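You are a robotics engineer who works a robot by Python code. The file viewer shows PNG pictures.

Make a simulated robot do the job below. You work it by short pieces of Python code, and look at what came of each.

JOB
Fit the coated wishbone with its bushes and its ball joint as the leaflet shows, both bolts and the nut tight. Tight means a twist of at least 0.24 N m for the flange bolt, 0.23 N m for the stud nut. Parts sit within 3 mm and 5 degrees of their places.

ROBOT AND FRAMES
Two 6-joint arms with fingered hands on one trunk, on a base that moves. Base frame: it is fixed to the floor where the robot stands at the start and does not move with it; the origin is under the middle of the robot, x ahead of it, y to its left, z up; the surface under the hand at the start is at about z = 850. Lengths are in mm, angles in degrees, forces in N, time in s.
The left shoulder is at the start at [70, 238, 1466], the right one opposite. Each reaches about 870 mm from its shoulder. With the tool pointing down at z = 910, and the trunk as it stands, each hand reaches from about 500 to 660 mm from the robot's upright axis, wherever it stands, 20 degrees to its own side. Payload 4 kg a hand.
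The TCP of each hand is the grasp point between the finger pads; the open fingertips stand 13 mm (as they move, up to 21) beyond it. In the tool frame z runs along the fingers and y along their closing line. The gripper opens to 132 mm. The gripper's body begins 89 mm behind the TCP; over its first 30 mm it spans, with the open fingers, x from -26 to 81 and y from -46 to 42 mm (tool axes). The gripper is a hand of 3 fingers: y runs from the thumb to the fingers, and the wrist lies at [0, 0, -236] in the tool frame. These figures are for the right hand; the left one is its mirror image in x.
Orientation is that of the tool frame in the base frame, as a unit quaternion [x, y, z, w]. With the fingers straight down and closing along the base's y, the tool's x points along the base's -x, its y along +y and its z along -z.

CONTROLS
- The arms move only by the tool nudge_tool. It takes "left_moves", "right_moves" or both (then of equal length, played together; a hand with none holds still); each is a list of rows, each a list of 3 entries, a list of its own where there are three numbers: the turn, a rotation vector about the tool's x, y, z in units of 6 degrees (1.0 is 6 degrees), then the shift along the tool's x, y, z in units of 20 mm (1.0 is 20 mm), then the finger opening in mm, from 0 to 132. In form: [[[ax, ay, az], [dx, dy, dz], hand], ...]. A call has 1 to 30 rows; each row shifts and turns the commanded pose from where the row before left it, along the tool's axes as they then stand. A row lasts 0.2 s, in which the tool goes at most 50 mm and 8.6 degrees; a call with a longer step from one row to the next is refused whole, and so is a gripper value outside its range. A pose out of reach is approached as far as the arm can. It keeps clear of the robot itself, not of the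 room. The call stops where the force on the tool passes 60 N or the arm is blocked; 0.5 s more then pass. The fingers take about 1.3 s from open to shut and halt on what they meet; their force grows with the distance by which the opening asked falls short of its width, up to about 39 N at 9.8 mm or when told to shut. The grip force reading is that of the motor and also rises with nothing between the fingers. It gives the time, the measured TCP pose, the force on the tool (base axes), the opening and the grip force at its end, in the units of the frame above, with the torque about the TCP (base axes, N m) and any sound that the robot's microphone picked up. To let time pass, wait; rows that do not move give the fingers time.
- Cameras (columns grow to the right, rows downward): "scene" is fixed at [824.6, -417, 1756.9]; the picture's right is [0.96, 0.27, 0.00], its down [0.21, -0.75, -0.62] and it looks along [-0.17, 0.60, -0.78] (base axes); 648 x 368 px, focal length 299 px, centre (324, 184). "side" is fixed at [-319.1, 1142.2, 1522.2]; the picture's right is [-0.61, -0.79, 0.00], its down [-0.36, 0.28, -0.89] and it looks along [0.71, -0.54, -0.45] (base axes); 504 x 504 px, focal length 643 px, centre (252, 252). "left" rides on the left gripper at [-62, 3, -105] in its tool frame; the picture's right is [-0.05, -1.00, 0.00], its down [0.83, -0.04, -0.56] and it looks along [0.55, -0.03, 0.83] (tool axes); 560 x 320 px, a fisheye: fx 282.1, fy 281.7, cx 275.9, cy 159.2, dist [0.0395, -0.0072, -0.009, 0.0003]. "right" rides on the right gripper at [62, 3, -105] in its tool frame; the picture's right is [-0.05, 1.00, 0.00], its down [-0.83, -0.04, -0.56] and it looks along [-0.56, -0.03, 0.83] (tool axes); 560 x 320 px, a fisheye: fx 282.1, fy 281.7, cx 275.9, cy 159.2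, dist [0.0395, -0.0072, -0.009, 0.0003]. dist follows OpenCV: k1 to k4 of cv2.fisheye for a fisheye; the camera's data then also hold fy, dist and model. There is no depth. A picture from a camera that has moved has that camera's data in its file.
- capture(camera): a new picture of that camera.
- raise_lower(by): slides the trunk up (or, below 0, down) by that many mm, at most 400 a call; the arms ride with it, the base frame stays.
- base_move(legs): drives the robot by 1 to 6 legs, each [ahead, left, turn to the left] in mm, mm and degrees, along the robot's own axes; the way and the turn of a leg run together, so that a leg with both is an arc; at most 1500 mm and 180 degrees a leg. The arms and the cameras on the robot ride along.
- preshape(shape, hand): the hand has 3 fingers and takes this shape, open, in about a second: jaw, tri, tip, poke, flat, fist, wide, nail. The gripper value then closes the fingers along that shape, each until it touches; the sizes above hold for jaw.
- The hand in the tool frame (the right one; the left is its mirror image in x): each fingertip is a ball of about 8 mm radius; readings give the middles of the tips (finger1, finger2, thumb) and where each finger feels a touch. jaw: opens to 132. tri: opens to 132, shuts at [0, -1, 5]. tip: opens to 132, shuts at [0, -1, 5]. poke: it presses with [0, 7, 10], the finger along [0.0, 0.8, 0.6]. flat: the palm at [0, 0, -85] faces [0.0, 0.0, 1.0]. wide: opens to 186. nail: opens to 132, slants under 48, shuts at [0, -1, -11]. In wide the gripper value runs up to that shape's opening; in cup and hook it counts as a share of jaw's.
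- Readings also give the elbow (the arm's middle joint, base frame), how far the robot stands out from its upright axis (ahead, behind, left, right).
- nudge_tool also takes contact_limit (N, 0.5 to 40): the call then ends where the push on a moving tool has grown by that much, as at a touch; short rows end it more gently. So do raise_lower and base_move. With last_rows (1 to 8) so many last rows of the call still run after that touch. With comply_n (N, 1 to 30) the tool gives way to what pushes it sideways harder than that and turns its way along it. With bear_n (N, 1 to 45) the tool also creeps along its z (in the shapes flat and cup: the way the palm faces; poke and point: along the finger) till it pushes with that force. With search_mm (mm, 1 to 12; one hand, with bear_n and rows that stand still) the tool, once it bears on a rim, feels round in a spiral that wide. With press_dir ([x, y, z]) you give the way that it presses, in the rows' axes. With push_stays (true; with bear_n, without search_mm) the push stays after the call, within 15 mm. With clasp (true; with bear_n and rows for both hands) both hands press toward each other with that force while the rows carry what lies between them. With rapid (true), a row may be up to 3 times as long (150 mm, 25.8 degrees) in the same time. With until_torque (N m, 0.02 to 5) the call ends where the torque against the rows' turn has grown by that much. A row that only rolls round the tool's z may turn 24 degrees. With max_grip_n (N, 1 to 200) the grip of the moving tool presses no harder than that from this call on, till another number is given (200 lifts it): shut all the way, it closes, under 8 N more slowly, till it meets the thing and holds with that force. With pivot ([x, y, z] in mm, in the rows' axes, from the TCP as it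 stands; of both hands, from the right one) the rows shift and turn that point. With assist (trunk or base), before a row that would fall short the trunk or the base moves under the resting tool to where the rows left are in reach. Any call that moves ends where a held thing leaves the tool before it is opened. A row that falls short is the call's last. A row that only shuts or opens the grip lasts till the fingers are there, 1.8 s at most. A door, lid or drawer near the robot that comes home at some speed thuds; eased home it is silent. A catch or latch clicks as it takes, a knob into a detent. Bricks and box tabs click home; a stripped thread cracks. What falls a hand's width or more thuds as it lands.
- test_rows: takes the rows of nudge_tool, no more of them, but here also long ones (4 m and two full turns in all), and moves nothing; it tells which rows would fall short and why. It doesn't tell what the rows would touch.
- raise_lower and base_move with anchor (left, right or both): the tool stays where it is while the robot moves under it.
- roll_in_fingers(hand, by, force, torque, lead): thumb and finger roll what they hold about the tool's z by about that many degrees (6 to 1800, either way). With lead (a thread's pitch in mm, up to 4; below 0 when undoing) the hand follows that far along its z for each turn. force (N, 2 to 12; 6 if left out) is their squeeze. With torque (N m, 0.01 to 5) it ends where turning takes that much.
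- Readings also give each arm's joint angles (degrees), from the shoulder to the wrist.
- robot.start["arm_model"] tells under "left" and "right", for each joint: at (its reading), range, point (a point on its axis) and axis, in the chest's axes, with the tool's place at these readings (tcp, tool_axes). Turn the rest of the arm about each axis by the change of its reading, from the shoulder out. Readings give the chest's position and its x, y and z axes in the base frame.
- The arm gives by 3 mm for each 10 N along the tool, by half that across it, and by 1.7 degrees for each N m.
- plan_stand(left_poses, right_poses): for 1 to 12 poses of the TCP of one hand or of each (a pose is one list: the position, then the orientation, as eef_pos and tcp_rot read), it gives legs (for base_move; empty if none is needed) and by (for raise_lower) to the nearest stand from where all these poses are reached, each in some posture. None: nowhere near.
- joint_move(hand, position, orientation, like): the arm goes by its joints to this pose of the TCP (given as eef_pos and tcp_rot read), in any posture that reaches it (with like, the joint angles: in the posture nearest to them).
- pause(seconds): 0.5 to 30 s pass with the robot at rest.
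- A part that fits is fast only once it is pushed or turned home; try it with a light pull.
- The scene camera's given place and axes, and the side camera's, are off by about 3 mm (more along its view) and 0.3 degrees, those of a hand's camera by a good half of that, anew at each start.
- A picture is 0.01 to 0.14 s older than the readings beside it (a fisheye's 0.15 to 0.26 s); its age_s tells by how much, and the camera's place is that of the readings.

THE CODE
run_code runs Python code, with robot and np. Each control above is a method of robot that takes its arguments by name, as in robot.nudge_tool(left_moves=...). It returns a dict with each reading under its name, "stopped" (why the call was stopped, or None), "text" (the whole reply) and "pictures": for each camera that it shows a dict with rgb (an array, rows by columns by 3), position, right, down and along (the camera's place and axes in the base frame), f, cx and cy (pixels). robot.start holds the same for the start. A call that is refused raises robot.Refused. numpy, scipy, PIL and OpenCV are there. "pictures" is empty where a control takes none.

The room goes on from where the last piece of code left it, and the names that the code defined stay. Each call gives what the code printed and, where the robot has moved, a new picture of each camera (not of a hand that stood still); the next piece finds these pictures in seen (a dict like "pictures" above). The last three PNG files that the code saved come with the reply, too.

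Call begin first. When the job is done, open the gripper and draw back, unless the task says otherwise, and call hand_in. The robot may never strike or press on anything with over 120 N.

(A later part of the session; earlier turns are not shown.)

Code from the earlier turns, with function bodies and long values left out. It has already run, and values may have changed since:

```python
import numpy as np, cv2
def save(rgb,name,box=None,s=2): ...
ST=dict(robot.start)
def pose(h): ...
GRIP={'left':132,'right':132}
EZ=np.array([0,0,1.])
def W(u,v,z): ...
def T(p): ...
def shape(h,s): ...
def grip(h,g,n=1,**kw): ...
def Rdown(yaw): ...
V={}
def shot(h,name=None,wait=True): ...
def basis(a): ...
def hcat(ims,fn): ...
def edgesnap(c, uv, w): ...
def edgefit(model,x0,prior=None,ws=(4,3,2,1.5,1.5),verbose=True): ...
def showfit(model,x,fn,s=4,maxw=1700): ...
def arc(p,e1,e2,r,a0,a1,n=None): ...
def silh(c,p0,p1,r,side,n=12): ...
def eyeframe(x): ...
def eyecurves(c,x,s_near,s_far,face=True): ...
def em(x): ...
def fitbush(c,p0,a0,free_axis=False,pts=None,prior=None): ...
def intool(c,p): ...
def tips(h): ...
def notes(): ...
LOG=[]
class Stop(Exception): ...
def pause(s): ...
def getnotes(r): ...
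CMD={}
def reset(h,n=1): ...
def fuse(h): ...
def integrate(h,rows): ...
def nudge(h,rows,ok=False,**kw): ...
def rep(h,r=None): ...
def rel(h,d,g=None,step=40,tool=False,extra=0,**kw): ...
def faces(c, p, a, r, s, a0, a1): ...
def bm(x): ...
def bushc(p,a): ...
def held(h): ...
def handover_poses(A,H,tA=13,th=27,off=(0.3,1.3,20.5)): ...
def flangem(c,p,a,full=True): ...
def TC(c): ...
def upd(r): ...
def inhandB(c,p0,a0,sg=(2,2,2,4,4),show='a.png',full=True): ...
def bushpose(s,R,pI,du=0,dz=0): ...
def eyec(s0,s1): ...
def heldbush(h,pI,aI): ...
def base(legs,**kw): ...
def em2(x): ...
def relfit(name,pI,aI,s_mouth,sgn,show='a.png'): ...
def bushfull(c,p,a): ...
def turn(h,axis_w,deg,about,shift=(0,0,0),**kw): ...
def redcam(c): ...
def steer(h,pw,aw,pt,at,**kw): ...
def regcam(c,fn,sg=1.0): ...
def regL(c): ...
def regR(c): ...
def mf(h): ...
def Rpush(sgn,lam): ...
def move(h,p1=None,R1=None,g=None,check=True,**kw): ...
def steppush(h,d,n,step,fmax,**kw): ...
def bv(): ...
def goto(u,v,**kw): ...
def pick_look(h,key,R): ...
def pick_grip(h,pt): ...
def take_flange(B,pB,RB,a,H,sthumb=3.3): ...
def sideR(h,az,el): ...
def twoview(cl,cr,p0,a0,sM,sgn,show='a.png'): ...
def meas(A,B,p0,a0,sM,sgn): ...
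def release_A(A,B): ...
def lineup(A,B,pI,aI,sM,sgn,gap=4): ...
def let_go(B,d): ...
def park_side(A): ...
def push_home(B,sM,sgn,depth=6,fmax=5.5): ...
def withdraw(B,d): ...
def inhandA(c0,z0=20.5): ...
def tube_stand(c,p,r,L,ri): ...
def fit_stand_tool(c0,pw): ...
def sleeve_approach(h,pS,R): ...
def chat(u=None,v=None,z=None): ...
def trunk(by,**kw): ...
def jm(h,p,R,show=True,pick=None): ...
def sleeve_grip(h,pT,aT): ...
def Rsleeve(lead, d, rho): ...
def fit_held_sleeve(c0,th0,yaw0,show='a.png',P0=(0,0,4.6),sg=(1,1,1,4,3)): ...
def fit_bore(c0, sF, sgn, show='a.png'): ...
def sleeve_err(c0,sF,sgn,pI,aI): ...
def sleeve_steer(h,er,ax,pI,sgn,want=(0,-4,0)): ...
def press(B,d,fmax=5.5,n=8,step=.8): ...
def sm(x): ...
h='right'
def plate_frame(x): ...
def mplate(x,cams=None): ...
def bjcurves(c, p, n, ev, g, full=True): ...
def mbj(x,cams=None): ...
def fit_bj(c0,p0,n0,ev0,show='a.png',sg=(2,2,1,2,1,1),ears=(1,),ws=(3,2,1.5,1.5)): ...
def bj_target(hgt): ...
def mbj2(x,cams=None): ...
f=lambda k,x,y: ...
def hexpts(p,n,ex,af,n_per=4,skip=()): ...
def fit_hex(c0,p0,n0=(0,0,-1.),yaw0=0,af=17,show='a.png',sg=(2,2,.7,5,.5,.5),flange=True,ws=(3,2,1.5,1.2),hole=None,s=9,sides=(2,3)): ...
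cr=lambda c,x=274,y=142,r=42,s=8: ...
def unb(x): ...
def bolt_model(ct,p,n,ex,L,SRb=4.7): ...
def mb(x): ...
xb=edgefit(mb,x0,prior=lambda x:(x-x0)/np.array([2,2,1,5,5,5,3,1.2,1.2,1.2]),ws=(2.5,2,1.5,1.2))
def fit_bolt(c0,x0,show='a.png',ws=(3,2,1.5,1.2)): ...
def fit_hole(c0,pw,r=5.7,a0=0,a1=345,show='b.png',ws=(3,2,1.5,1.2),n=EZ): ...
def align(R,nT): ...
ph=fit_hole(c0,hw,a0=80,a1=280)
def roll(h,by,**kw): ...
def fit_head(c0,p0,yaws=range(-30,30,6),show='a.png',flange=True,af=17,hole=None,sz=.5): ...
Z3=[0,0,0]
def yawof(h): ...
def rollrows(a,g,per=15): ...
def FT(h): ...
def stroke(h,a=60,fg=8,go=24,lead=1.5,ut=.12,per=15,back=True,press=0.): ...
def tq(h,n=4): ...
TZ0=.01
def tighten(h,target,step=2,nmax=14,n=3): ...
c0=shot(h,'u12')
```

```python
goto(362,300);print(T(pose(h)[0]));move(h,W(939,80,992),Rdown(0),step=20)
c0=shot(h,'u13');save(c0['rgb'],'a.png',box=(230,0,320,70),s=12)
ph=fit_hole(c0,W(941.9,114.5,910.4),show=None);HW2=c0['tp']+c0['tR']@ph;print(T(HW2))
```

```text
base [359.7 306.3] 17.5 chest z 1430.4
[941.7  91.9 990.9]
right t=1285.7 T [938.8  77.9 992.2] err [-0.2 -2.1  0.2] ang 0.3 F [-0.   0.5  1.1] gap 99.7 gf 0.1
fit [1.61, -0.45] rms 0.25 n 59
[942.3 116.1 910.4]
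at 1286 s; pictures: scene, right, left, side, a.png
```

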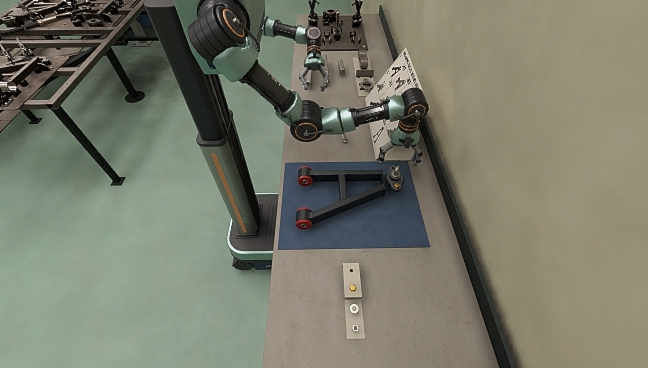

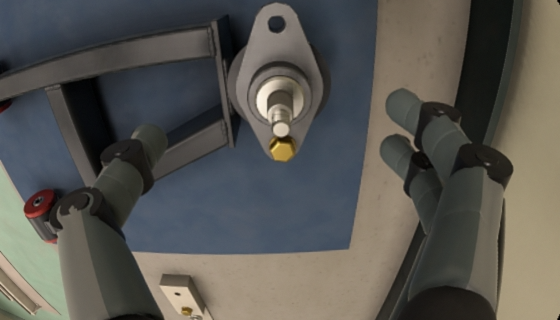

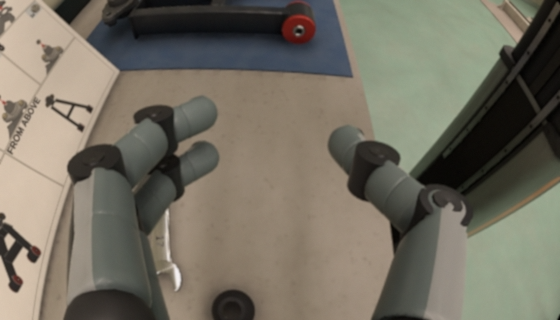

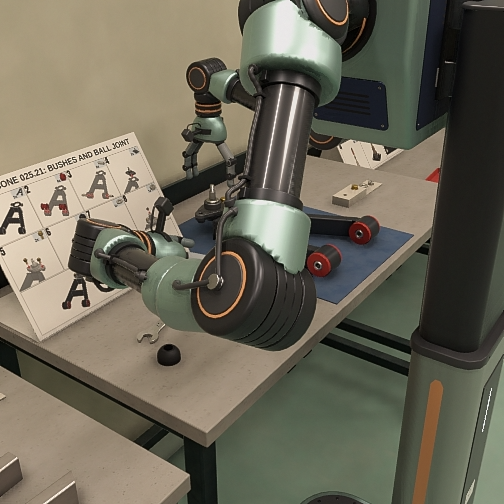

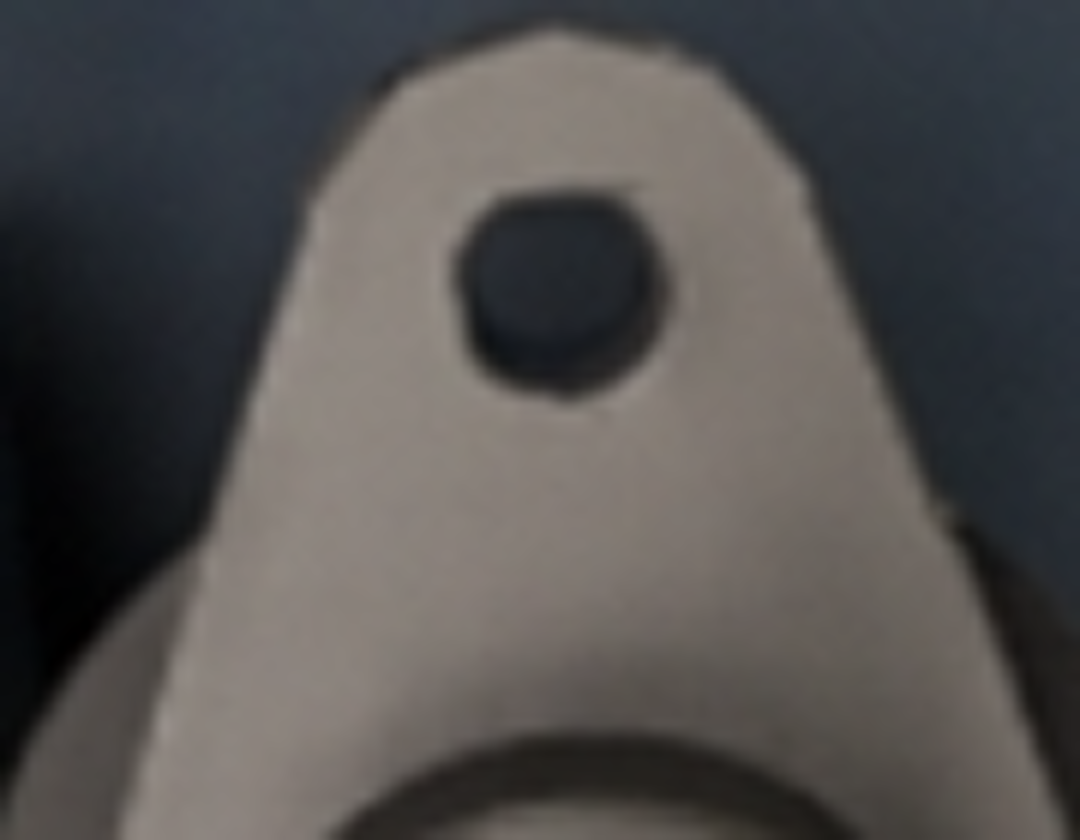

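```python
move(h,W(900,55,990),Rdown(30),astep=8,quiet=True)
goto(215,300);goto(212,-85);print(T(pose(h)[0]))
move(h,W(760.2,-327,935),Rdown(30),step=25);shape(h,'nail');grip(h,31,n=2)
move(h,W(760.2,-327,890),Rdown(30),step=15)
c0=shot(h,'v1');p0=c0['tR'].T@(W(760.2,-327,882.8)-c0['tp']);print(p0)
pH,nH,yH=fit_hex(c0,p0+[0,0,.5])
```

```text
base [213.  299.1] 16.8 chest z 1430.6
base [214.7 -89.7] 17.1 chest z 1429.5
[ 751.1 -341.4  989.2]
right t=1293.4 T [ 761.6 -324.7  936.7] err [1.4 2.3 1.7] ang 0.4 F [-0.1 -0.5  0.5] gap 99.8 gf 0.0
right t=1297.9 T [ 759.6 -327.5  888.2] err [-0.6 -0.5 -1.8] ang 0.2 F [-0.1  0.1 -0.1] gap 31.7 gf 0.1
[0.1 0.8 5.4]
fit [1.04, -0.12, 0.7, -1.64, 0.0, 0.09] rms 0.47 n 37
head [1.1 0.6 6.6] n [ -0.1   0.  -57.3] yaw -1.6
at 1298 s; pictures: scene, right, left, side, a.png
```

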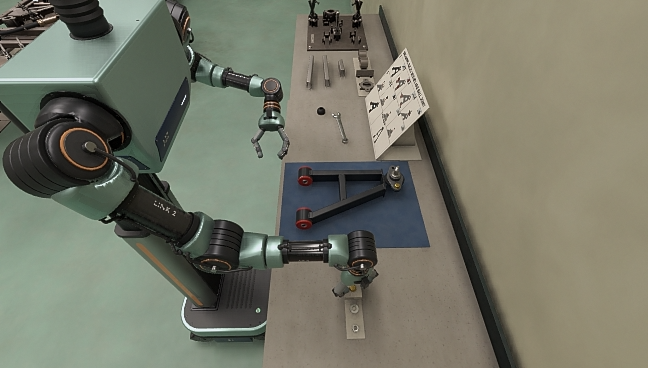

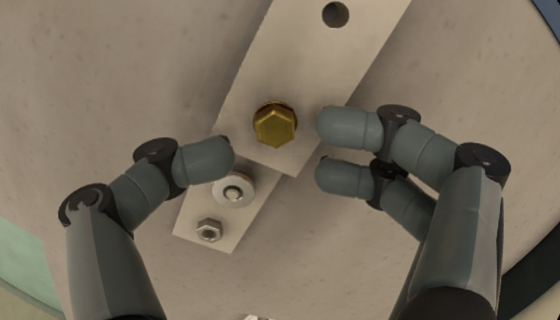

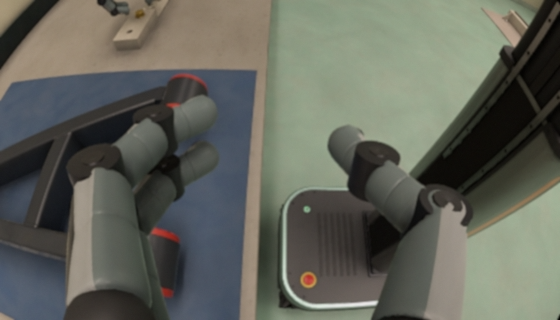

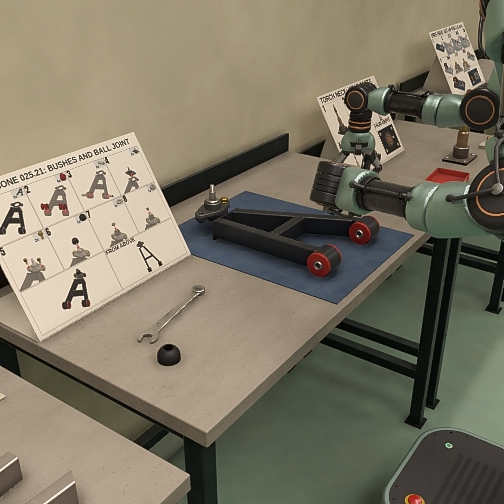

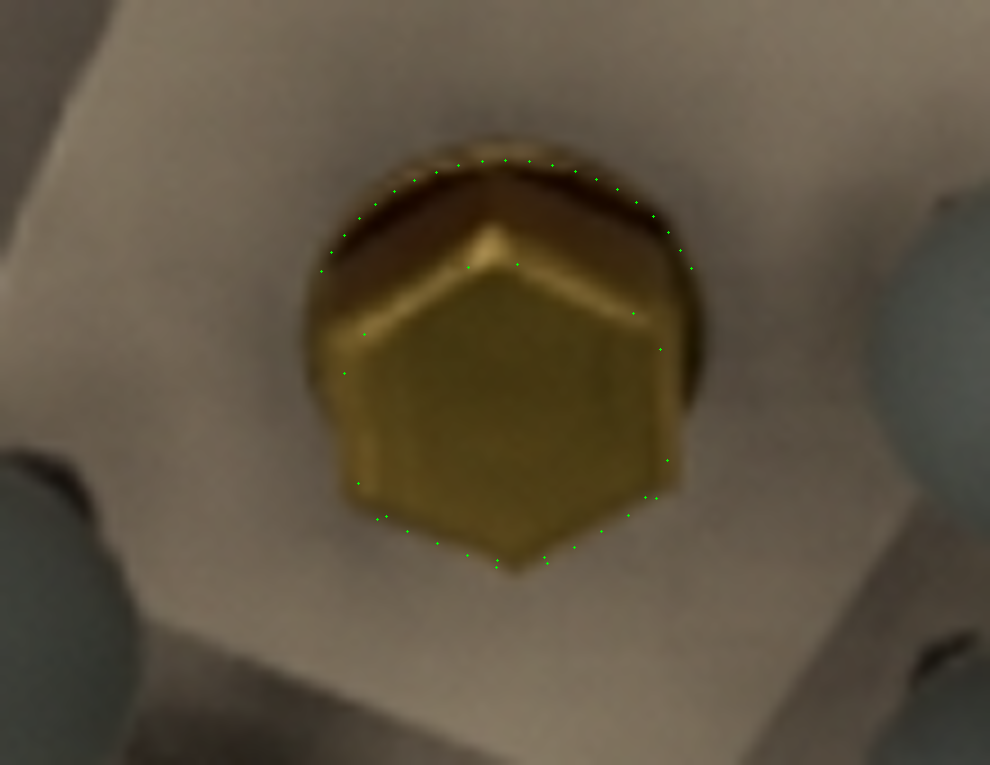

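```python
rel(h,[.6,.3,0],tool=True)
rel(h,[0,0,-12],step=6)
r=rel(h,[0,0,-10],step=1,contact_limit=2,ok=True)
c0=shot(h);pH,nH,yH=fit_hex(c0,[0,.6,-11],show=None)
e=np.array([pH[0]-.2,pH[1]-.3,0])
if np.linalg.norm(e)>.6: rel(h,e-[0,0,.7],tool=True)
r=nudge(h,[[Z3,Z3,31]]*3,bear_n=3,ok=True);rep(h);tips(h)
r=nudge(h,[[Z3,Z3,0]]*3,bear_n=3,max_grip_n=5,ok=True);GRIP[h]=0;rep(h);tips(h);reset(h)
rel(h,[0,0,8],step=8,ok=True);tips(h);pause(2);tips(h)
rel(h,[0,0,24],step=8,ok=True);tips(h);pause(2);tips(h)
c0=shot(h,'v2');xb3,tipB,nB_=fit_bolt(c0,xb)
```

```text
right t=1298.7 T [ 760.1 -326.2  889.3] F [-0.2 -0.7 -0.6] Tq [0.01, 0.02, 0.01] gap 31.7 gf 0.0
right t=1299.5 T [ 759.4 -327.6  877.4] F [1.1 0.5 0.3] Tq [0.0, 0.01, -0.03] gap 31.7 gf 0.1
   !! ["stopped in row 9 (right hand): the force on the tool changed by as much as was asked; the commanded pose now lies on the row's line, as far along as the tool got"]
right t=1301.7 T [ 760.8 -326.2  871.7] F [0.9 0.5 0.6] Tq [0.0, 0.0, -0.05] gap 31.9 gf 0.1
fit [0.93, -0.27, -0.04, -0.48, 0.02, 0.09] rms 0.44 n 37
head [  0.9   0.3 -11. ] n [ -0.1   0.  -57.3] yaw -0.5
right t=1302.7 T [ 760.7 -325.9  871.7] F [-0.3 -0.3 -0.1] Tq [-0.04, -0.02, 0.02] gap 32.0 gf 0.1
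right t=1303.6 T [ 760.7 -325.9  871.3] F [-0.5  0.3  3.8] Tq [0.04, 0.02, 0.01] gap 32.0 gf 0.0
   tips [[12.4, 23.1, -10.6], [-11.5, 24.8, -11.0], [-0.6, -24.5, -12.3]] touch [[13.1, 18.7, -3.2], None, [-0.4, -24.2, -2.4]] gap 32.0 gf 0.0
right t=1304.7 T [ 760.9 -325.6  871.7] F [ 1.2 -0.3  4.1] Tq [0.02, -0.04, 0.01] gap 12.9 gf 0.5
   tips [[12.1, 12.5, -8.7], [-11.8, 12.2, -10.8], [-0.8, -17.5, -11.8]] touch [[10.1, 11.0, -3.0], [-6.4, 7.0, -4.1], [-0.4, -12.4, -5.4]] gap 12.9 gf 0.5
right t=1305.4 T [ 759.3 -326.4  877.7] F [ 0.   0.8 -0.1] Tq [-0.01, -0.02, 0.02] gap 10.2 gf 3.2
   tips [[11.4, 14.2, -9.6], [-11.8, 12.2, -10.8], [-0.3, -16.0, -12.6]] touch [[7.2, 9.0, -3.6], [-7.3, 5.3, -3.5], [-0.1, -10.0, -5.7]] gap 10.2 gf 3.2
   tips [[11.4, 14.2, -9.6], [-12.4, 10.9, -11.1], [0.3, -16.8, -11.6]] touch [[6.8, 7.8, -3.7], [-6.7, 6.0, -4.3], [0.0, -10.6, -5.3]] gap 10.2 gf 5.0
right t=1308.5 T [ 760.  -326.7  902.2] F [ 0.2 -0.6  0.4] Tq [-0.01, -0.03, 0.01] gap 10.2 gf 5.2
   tips [[11.4, 14.2, -9.6], [-12.4, 10.9, -11.1], [0.3, -16.8, -11.6]] touch [[7.5, 7.9, -3.1], [-6.7, 6.0, -3.8], [0.8, -9.5, -6.4]] gap 10.2 gf 5.2
   tips [[11.4, 14.2, -9.6], [-12.4, 10.9, -11.1], [0.3, -16.8, -11.6]] touch [[7.1, 8.1, -3.7], [-6.9, 6.4, -4.7], [0.1, -10.7, -5.8]] gap 10.1 gf 4.0
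fit [0.87, -0.19, -10.54, -1.5, 0.95, 0.41] rms 0.54 n 37
head [  0.9  -0.2 -10.5] n [ -0.4   0.9 -57.3] tip [ 1.1 -0.7 20.6]
at 1311 s; pictures: scene, right, side, a.png
```

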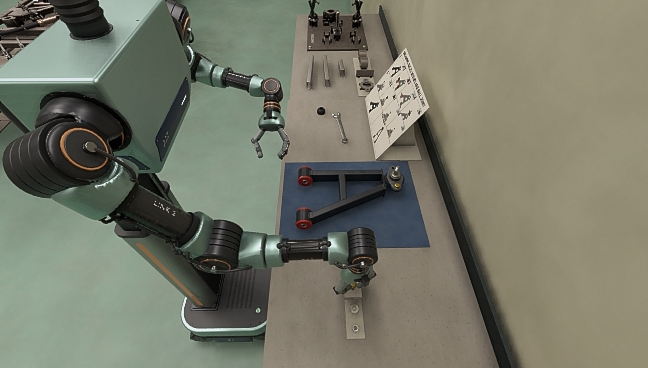

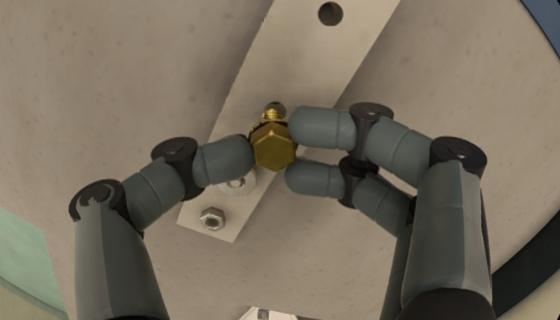

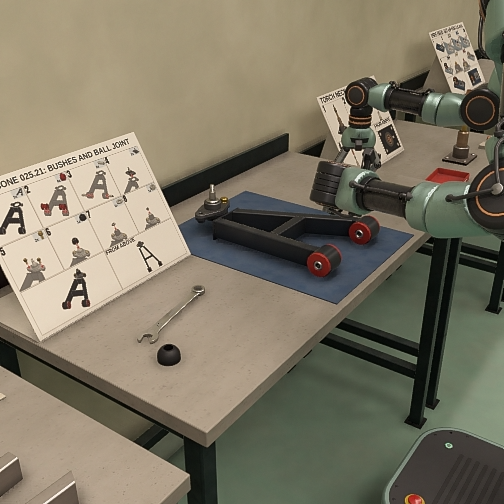

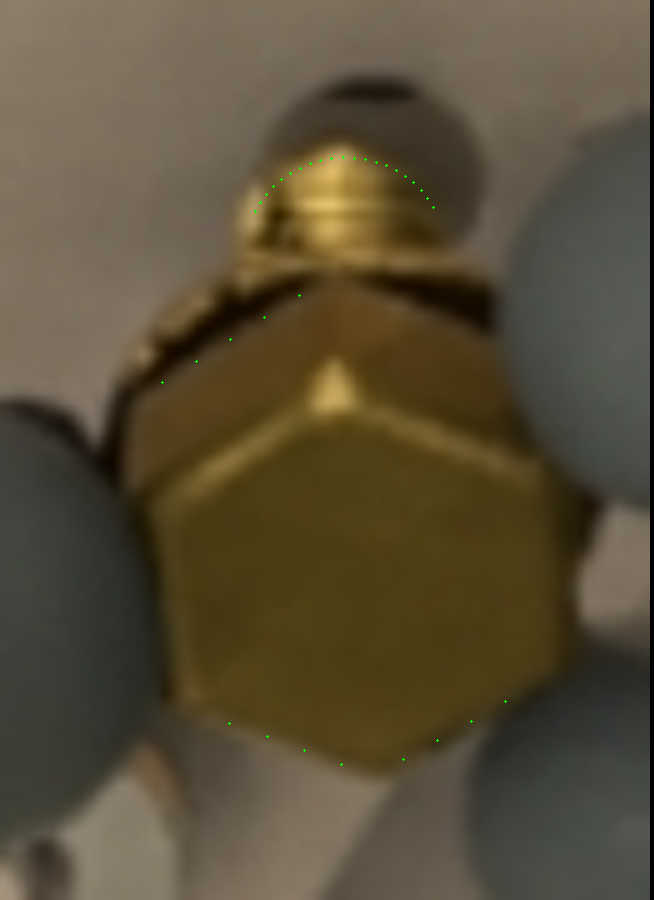

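```python
rel(h,[0,0,50],step=8);move(h,W(760,-295,955),Rdown(0),step=12,astep=5);held(h)
goto(215,327);held(h);print(T(pose(h)[0]));goto(360,325);held(h);print(T(pose(h)[0]))
c0=shot(h,'v3');xb3,tipB,nB_=fit_bolt(c0,xb3)
ph=fit_hole(c0,HW2);hw=c0['tp']+c0['tR']@ph;print(T(hw))
```

```text
right t=1312.7 T [ 760.4 -325.6  951.1] F [-0.  -0.1  0.5] Tq [-0.02, -0.02, 0.0] gap 10.1 gf 3.6
right t=1314.5 T [ 760.7 -297.7  952.3] err [ 0.7 -2.7 -2.7] ang 0.5 F [0.4 1.  0.3] gap 10.1 gf 3.3
    right gap 10.1 touch [[7.2, 7.7, -3.6], [-6.7, 5.8, -4.0], [-0.4, -9.8, -5.0]]
base [216.9 320.4] 16.8 chest z 1431.6
    right gap 10.1 touch [[6.8, 7.7, -4.2], [-6.5, 5.5, -3.8], [0.7, -10.1, -6.6]]
[760.7 112.8 952.9]
base [359.5 327.4] 17.1 chest z 1430.2
    right gap 10.1 touch [[6.7, 7.6, -4.3], [-7.1, 5.9, -4.4], [0.6, -9.7, -6.8]]
[905.9 116.1 951.5]
fit [1.09, -0.68, -10.47, -3.77, 0.16, 0.97] rms 0.28 n 39
head [  1.1  -0.7 -10.5] n [ -1.    0.2 -57.3] tip [ 1.6 -0.8 20.6]
fit [-0.05, -1.16] rms 0.51 n 32
[943.5 116.1 910.4]
at 1320 s; pictures: scene, right, left, side, a.png, b.png
```

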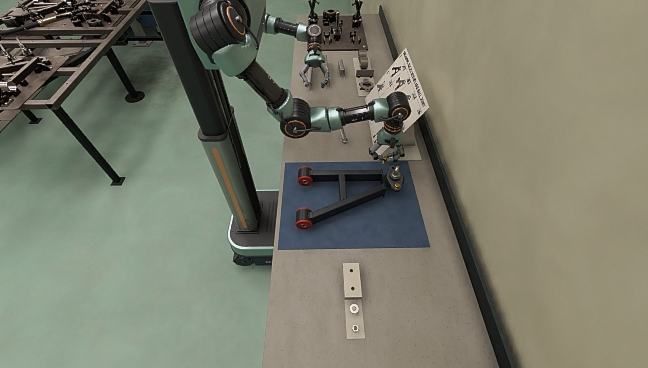

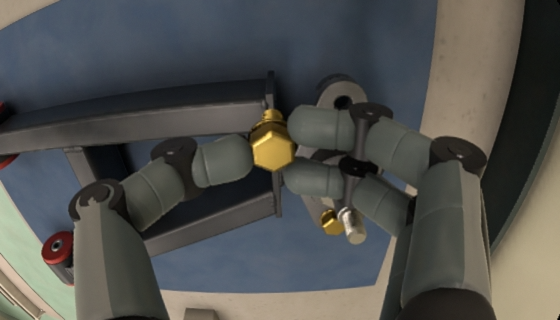

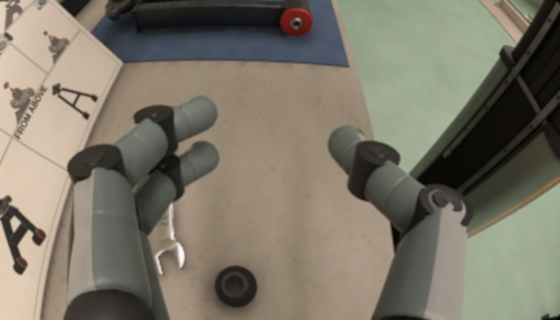

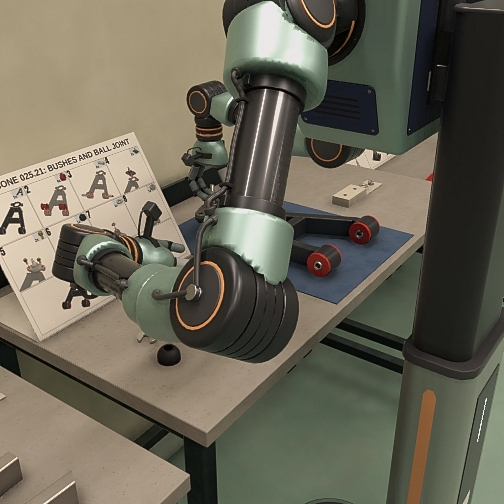

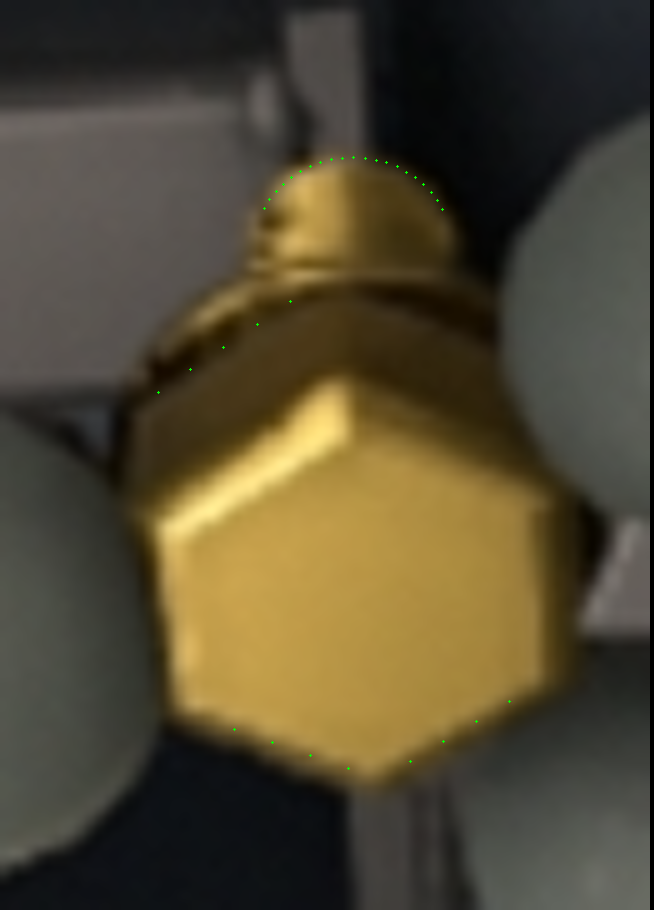

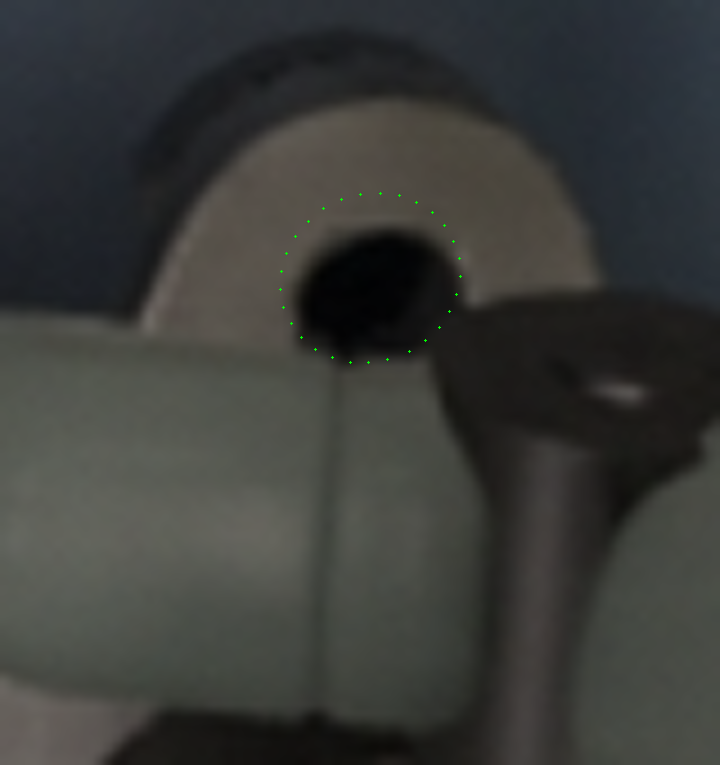

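```python
hw=W(943,114.3,910.4);R=Rdown(0)
move(h,hw+EZ*20-R@tipB,R,step=12);move(h,hw+EZ*8-R@tipB,R,step=6)
c0=shot(h,'v4');held(h);xb3,tipB,nB_=fit_bolt(c0,xb3,show=None)
ph=fit_hole(c0,hw,a0=80,a1=280);e=T(c0['tR']@(tipB-ph));print('tip-hole (world)',e,'n',T(c0['tR']@nB_)*57.3)
```

```text
right t=1321.2 T [942.8 114.5 951.8] err [-0.9  1.8  0.8] ang 0.2 F [0.8 1.  1.1] gap 10.1 gf 2.8
right t=1322.2 T [943.9 111.9 939.2] err [ 0.1 -0.8  0.2] ang 0.2 F [ 0.9  0.7 -0.6] gap 10.1 gf 3.6
    right gap 10.1 touch [[6.8, 8.0, -4.5], [-6.7, 5.7, -3.5], [-0.3, -10.1, -5.8]]
fit [1.26, -0.75, -10.44, -4.97, 0.18, 0.55] rms 0.30 n 37
head [  1.3  -0.7 -10.4] n [ -0.6   0.2 -57.3] tip [ 1.6 -0.8 20.7]
fit [-0.65, 0.76] rms 0.27 n 35
tip-hole (world) [ 0.8 -0.2  8.1] n [ 0.3 -0.6 57.3]
at 1323 s; pictures: scene, right, side, b.png
```

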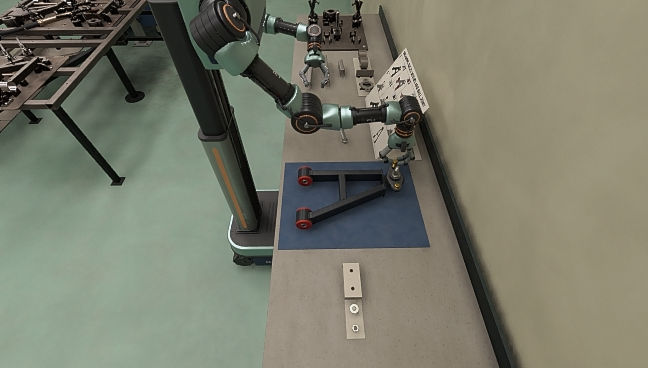

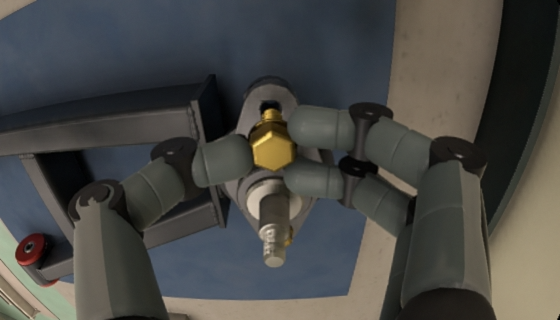

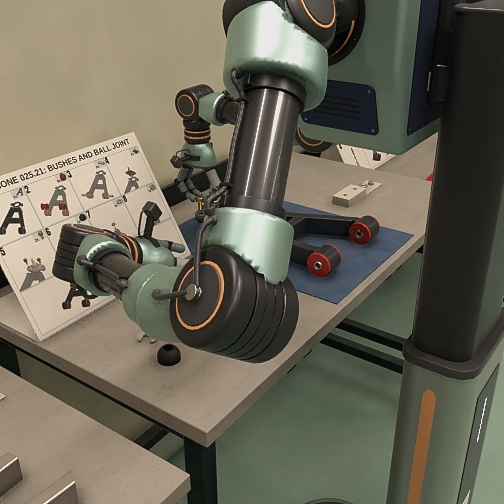

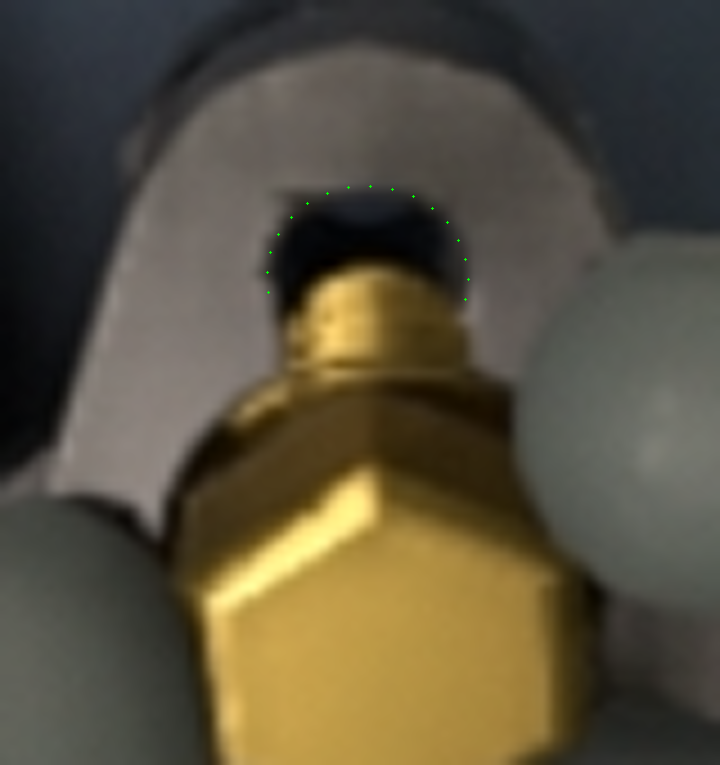

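```python
def softpush(h,n,step,fmax,k=.35,dead=.6):
    lat=np.zeros(3)
    for i in range(n):
        nudge(h,[[Z3,list(CMD[h][1].T@(-EZ*step+lat)/20),GRIP[h]]]+[[Z3,Z3,GRIP[h]]]*3,ok=True)
        F=np.array(ST[h+'_mean force']);lat=np.array([F[0],F[1],0]);m=np.linalg.norm(lat);lat=lat*k if m>dead else lat*0
        print(' ',T(pose(h)[0]),T(F),ST[h+'_finger_gap'],LOG[-1].get('heard',''),LOG[-1]['stopped'] or '')
        if F[2]>fmax or LOG[-1]['stopped']: break
rel(h,[-1,-.4,-5]);softpush(h,24,1,3)
c0=shot(h,'v5');save(c0['rgb'],'a.png',box=(220,80,330,190),s=8)
```

```text
right t=1323.2 T [942.3 111.8 934.7] F [ 0.3 -0.1 -0.1] Tq [0.02, -0.02, 0.04] gap 10.1 gf 3.3
  [942.7 112.3 933. ] [ 0.2 -0.4 -0.5] 10.1  
  [942.7 112.7 933.3] [ 0.3 -0.2 -0.6] 10.1  
  [943.  112.3 932.2] [-0.1  0.2 -0.3] 10.1  
  [943.6 112.5 929.7] [-0.   0.1 -0.9] 10.1  
  [942.1 112.8 929.7] [ 0.1 -0.  -0.3] 10.1  
  [942.6 113.1 928.2] [ 0.2  0.2 -0.5] 10.1  
  [942.7 113.4 927.1] [ 0.1  0.3 -0.6] 10.1  
  [941.6 110.9 926.6] [ 0.2  0.  -0.6] 10.1  
  [943.4 111.5 925.3] [ 0.   0.3 -0.6] 10.1  
  [943.4 111.7 924.9] [-0.2 -0.2 -0.5] 10.1  
  [944.1 112.6 923.7] [-0.3  0.1 -0.3] 10.1  
  [943.4 111.5 922.7] [-0.3  0.1 -0.3] 10.1  
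  [943.5 111.5 920.9] [-0.   0.5 -0.6] 10.1  
  [942.8 113.3 919.9] [-0.1  0.2 -0.4] 10.1  
  [942.8 111.5 918.4] [-0.  -0.1 -0.4] 10.2  
  [942.4 112.  918.3] [-0.4  0.3 -0.4] 10.2  
  [943.1 113.  917.4] [-0.1  1.4 -0.5] 10.2  
  [943.3 112.5 916.3] [-0.2  2.1 -1.2] 10.1  
  [943.4 112.5 916.2] [ 0.   1.4 -0.3] 10.1  
  [943.4 112.5 916.1] [-0.3 -1.1  2.1] 10.4  
  [943.4 112.5 915.8] [-0.8 -0.7  3.8] 10.4
at 1343 s; pictures: scene, right, side, a.png
```

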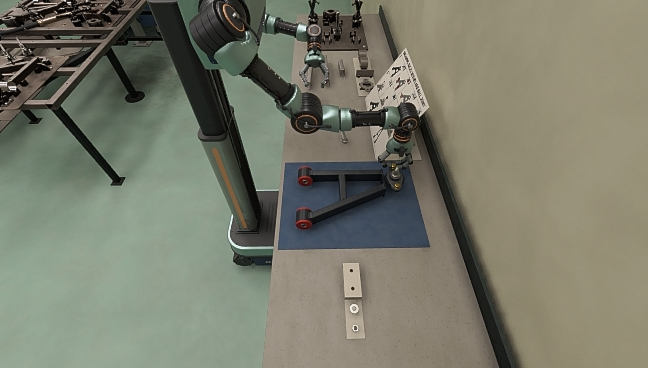

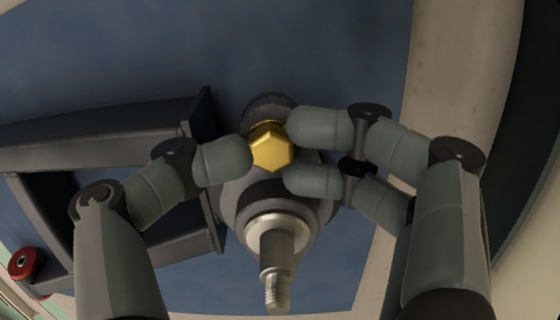

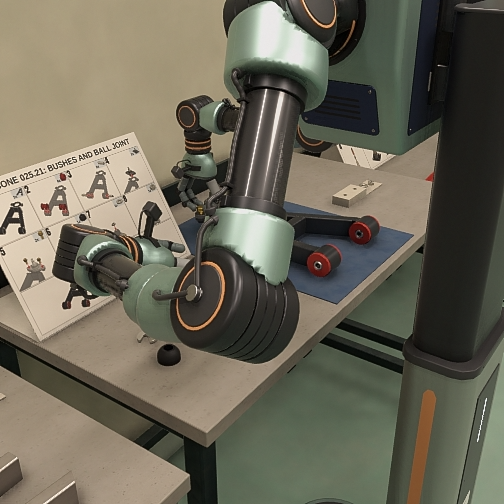

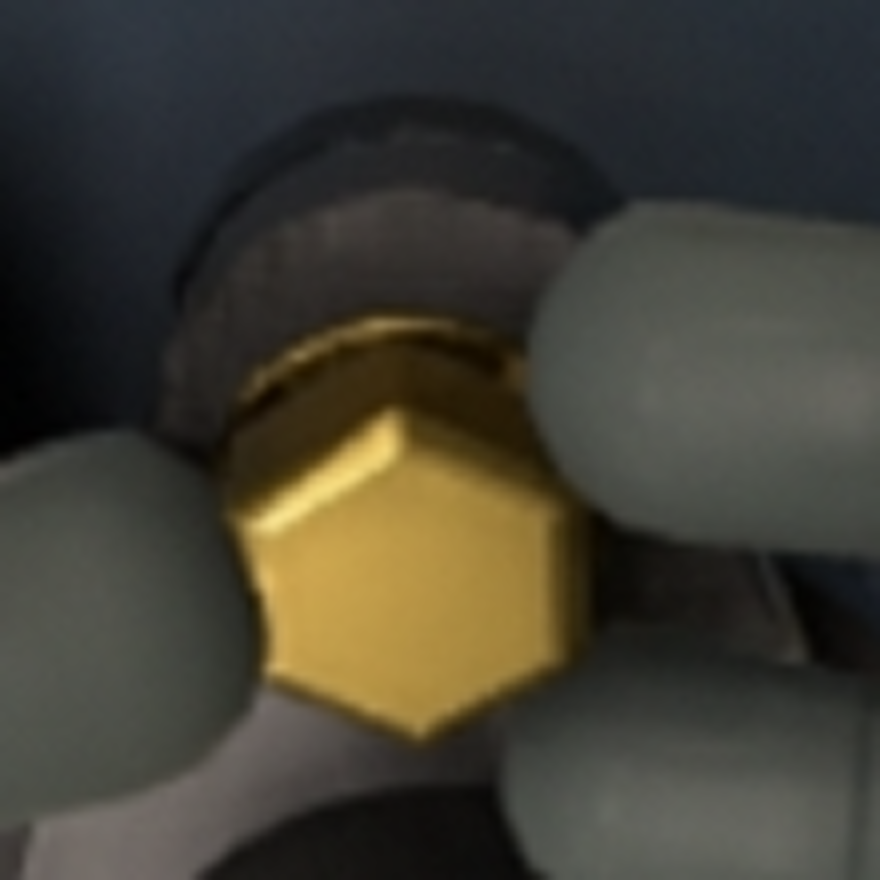

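```python
rel(h,[0,0,1.5],extra=1,ok=True);grip(h,24,n=1,ok=True)
c0=shot(h,'v6');pH,yH=fit_head(c0,[1,-1,-10.5],yaws=[0]);print(T(CMD[h][0]))
```

```text
right t=1343.4 T [943.3 112.6 915.9] F [-0.6  1.2  2.2] Tq [-0.01, -0.03, 0.02] gap 10.2 gf 5.0
head [-0.4 -0.3 -9.7] yaw 0.8 score 0.26 world [941.4 113.3 924.9]
[942.7 113.3 914.9]
at 1345 s; pictures: scene, right, side, a.png
```

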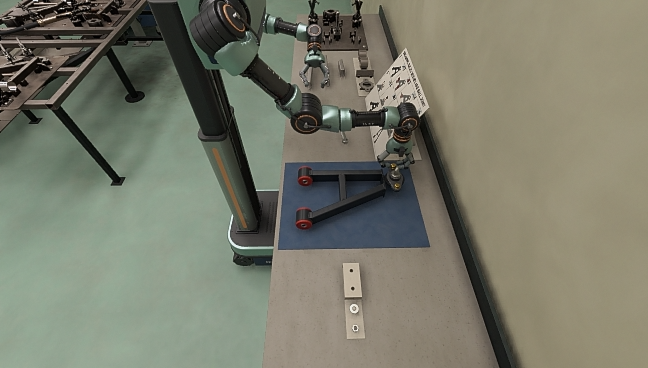

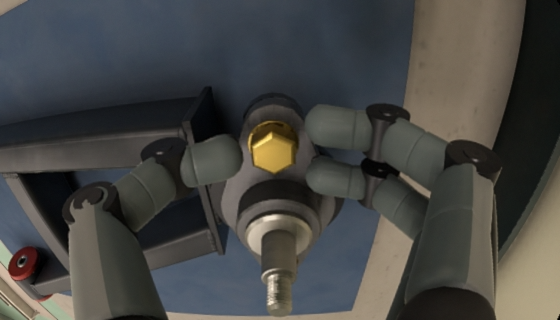

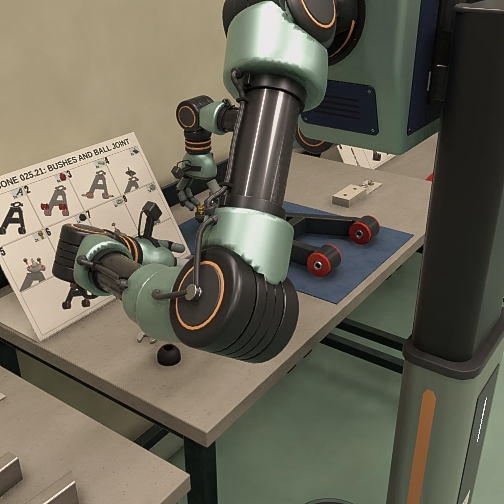

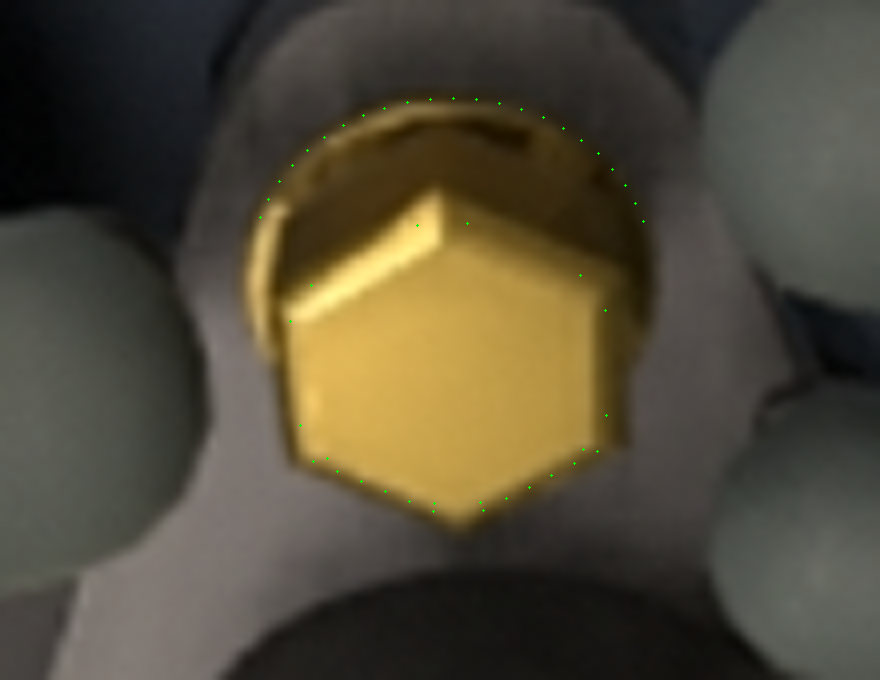

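```python
rel(h,[-.2,-.4,0],tool=True,g=24)
stroke(h,yawof(h)+18,back=False,per=12)
nudge(h,rollrows(-60,24,20));c0=shot(h,'v7')
for i in range(18):
    if stroke(h,per=12,ut=.1): break
c0=shot(h,'v8');hcat([cr(V['v7'],274,160,r=60,s=6),cr(c0,274,160,r=60,s=6)],'a.png')
```

```text
right t=1345.6 T [942.  113.8 915.4] F [0.  0.7 0.3] Tq [0.0, 0.01, -0.01] gap 23.4 gf 0.2
yaw 0>-18 gap 8.7>7.9 F [ 0.2 -0.1 -0.1] [-0.7  0.4  0. ] Tz -0.02 z 915.0  
yaw 42>-18 gap 10.0>7.3 F [0. 0. 0.] [ 0.5 -1.9 -0.1] Tz -0.02 z 914.6  
yaw 42>-18 gap 11.2>10.9 F [-0.1  0.3 -0.6] [ 1.4 -0.1 -3.3] Tz -0.01 z 915.6  
yaw 42>-18 gap 10.1>7.1 F [ 0.2  0.5 -0. ] [ 1.1  0.1 -0.2] Tz 0.01 z 914.1  
yaw 42>-18 gap 8.7>8.0 F [ 0.4  0.  -0.1] [-1.6 -2.2  1.6] Tz 0.00 z 913.6  
yaw 42>-18 gap 9.2>8.6 F [0.1 0.1 0.2] [-1.4  0.7 -2.7] Tz 0.02 z 915.2  
yaw 42>-18 gap 10.0>8.2 F [-0.2  0.2 -0.2] [ 1.7 -1.9  0.2] Tz -0.01 z 913.6  
yaw 42>-18 gap 9.1>6.7 F [-0.2  0.5  0. ] [-2.8  0.2 -0.1] Tz 0.00 z 913.2  
yaw 42>-18 gap 10.9>10.9 F [0.  0.5 0.1] [ 0.8 -0.9  0.3] Tz -0.02 z 915.6  
yaw 42>-18 gap 11.6>11.0 F [-0.1  0.3 -0.2] [-1.2 -1.6 -0.3] Tz -0.01 z 914.0  
yaw 42>-18 gap 11.5>11.2 F [-0.3 -0.  -0.1] [ 1.7 -1.8 -0.5] Tz -0.01 z 912.7  
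yaw 42>-18 gap 11.8>10.9 F [-0.2  0.5  0. ] [-1.3  1.  -1.6] Tz -0.02 z 913.4  
yaw 42>-18 gap 11.4>10.5 F [-0.3  0.7 -0.4] [ 0.7 -0.6  1.4] Tz -0.00 z 913.0  
yaw 42>-18 gap 11.4>10.7 F [-0.2  0.5  0. ] [-0.8 -2.   0.1] Tz -0.00 z 912.5  
yaw 42>-18 gap 11.3>10.6 F [ 0.1  0.4 -0.6] [ 0.8 -0.5 -1.3] Tz -0.03 z 911.9  
yaw 42>-18 gap 9.1>7.3 F [-0.  -0.  -0.2] [ 0.3 -2.5  1.1] Tz -0.06 z 912.8  
yaw 42>-18 gap 10.0>9.0 F [-0.3  0.1 -0.2] [-1.3  0.4 -0.5] Tz -0.01 z 913.2  
yaw 42>-18 gap 11.5>11.5 F [-0.1  0.2 -0.2] [ 1.9  2.5 -0.3] Tz -0.04 z 912.3  
yaw 42>-18 gap 12.9>11.8 F [ 0.   0.2 -0.3] [ 1.3 -0.1  0.6] Tz -0.03 z 911.0
at 1448 s; pictures: scene, right, side, a.png
```

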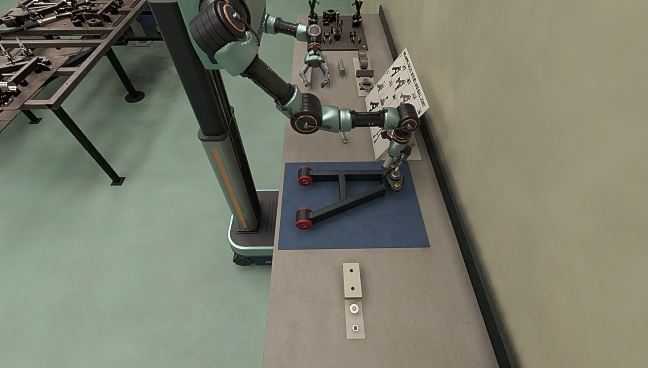

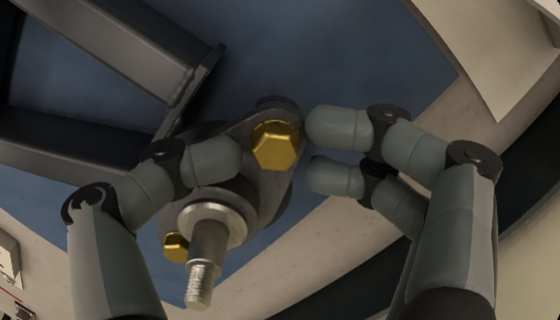

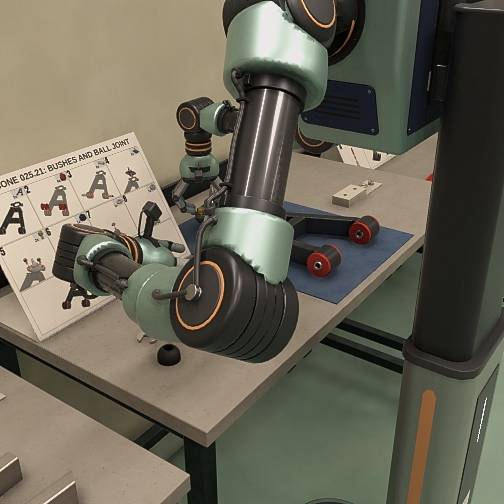

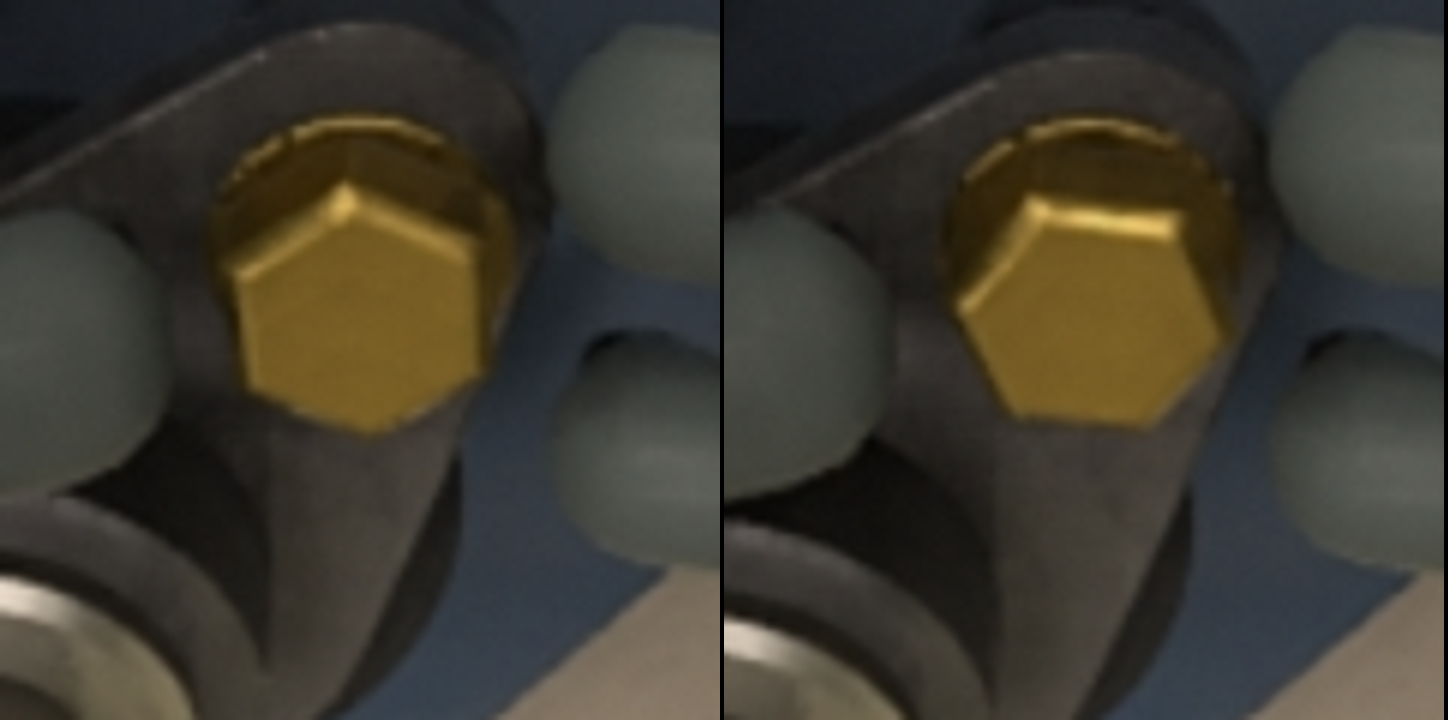

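```python
def stroke2(h,a=60,fg=10,go=24,lead=1.5,per=12,thr=.065):
    nudge(h,[[Z3,Z3,0]],max_grip_n=fg,ok=True);y0=yawof(h);gap=ST[h+'_finger_gap'];F0,T0=FT(h)
    if lead: nudge(h,[[Z3,[0,0,lead*a/360/20],0]],ok=True)
    r=nudge(h,rollrows(a,0,per),until_torque=.1,ok=True);st=r['stopped'];t1=FT(h)[1][2];y1=yawof(h)
    F,tz,sd=tq(h,2);tw=-(t1+2*tz)/3
    print('yaw %.0f>%.0f gap %.1f>%.1f F'%(y0,y1,gap,ST[h+'_finger_gap']),F,'twist %.3f'%tw,'z %.1f'%T(pose(h)[0])[2],st or '',r.get('heard',''))
    if st or tw>thr: return True
    nudge(h,[[Z3,Z3,go]]+rollrows(-a,go,20),ok=True)
for i in range(16):
    if stroke2(h,lead=1.5 if i<8 else 0): break
tips(h)
```

```text
yaw 42>-18 gap 11.6>10.5 F [-0.1 -3.  -0.1] twist 0.040 z 911.1  
yaw 42>-19 gap 10.4>9.6 F [-2.1  1.  -0.4] twist 0.027 z 911.1  
yaw 42>-18 gap 11.7>11.7 F [-2.1  0.  -0.1] twist 0.023 z 909.3  
yaw 42>-18 gap 11.8>11.6 F [ 0.6 -0.8  0.2] twist -0.007 z 909.7  
yaw 42>-18 gap 10.4>8.4 F [-2.4 -1.6 -0.7] twist 0.030 z 911.6  
yaw 42>-18 gap 11.6>10.9 F [-2.6 -1.8 -1.2] twist 0.023 z 909.4  
yaw 42>-18 gap 11.5>10.4 F [ 0.2 -0.2 -0.2] twist 0.023 z 910.5  
yaw 42>-18 gap 11.1>8.7 F [-2.8 -1.8 -2.7] twist 0.033 z 910.8  
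yaw 42>-18 gap 11.5>10.7 F [-1.8 -2.3  0. ] twist 0.017 z 909.2  
yaw 42>-18 gap 11.8>9.4 F [ 0.8  0.1 -0.3] twist 0.013 z 909.9  
yaw 42>-18 gap 9.7>9.2 F [-1.9  0.  -0.2] twist 0.010 z 908.8  
yaw 42>-18 gap 10.7>8.9 F [-2.9 -1.9 -1.1] twist 0.077 z 909.3  
   tips [[12.1, 12.2, -10.7], [-12.1, 7.6, -11.2], [0.1, -15.8, -12.0]] touch [[7.2, 6.0, -5.5], [-7.5, 4.3, -4.8], [1.9, -9.4, -9.3]] gap 8.9 gf 9.7
at 1520 s; pictures: scene, right, side
```

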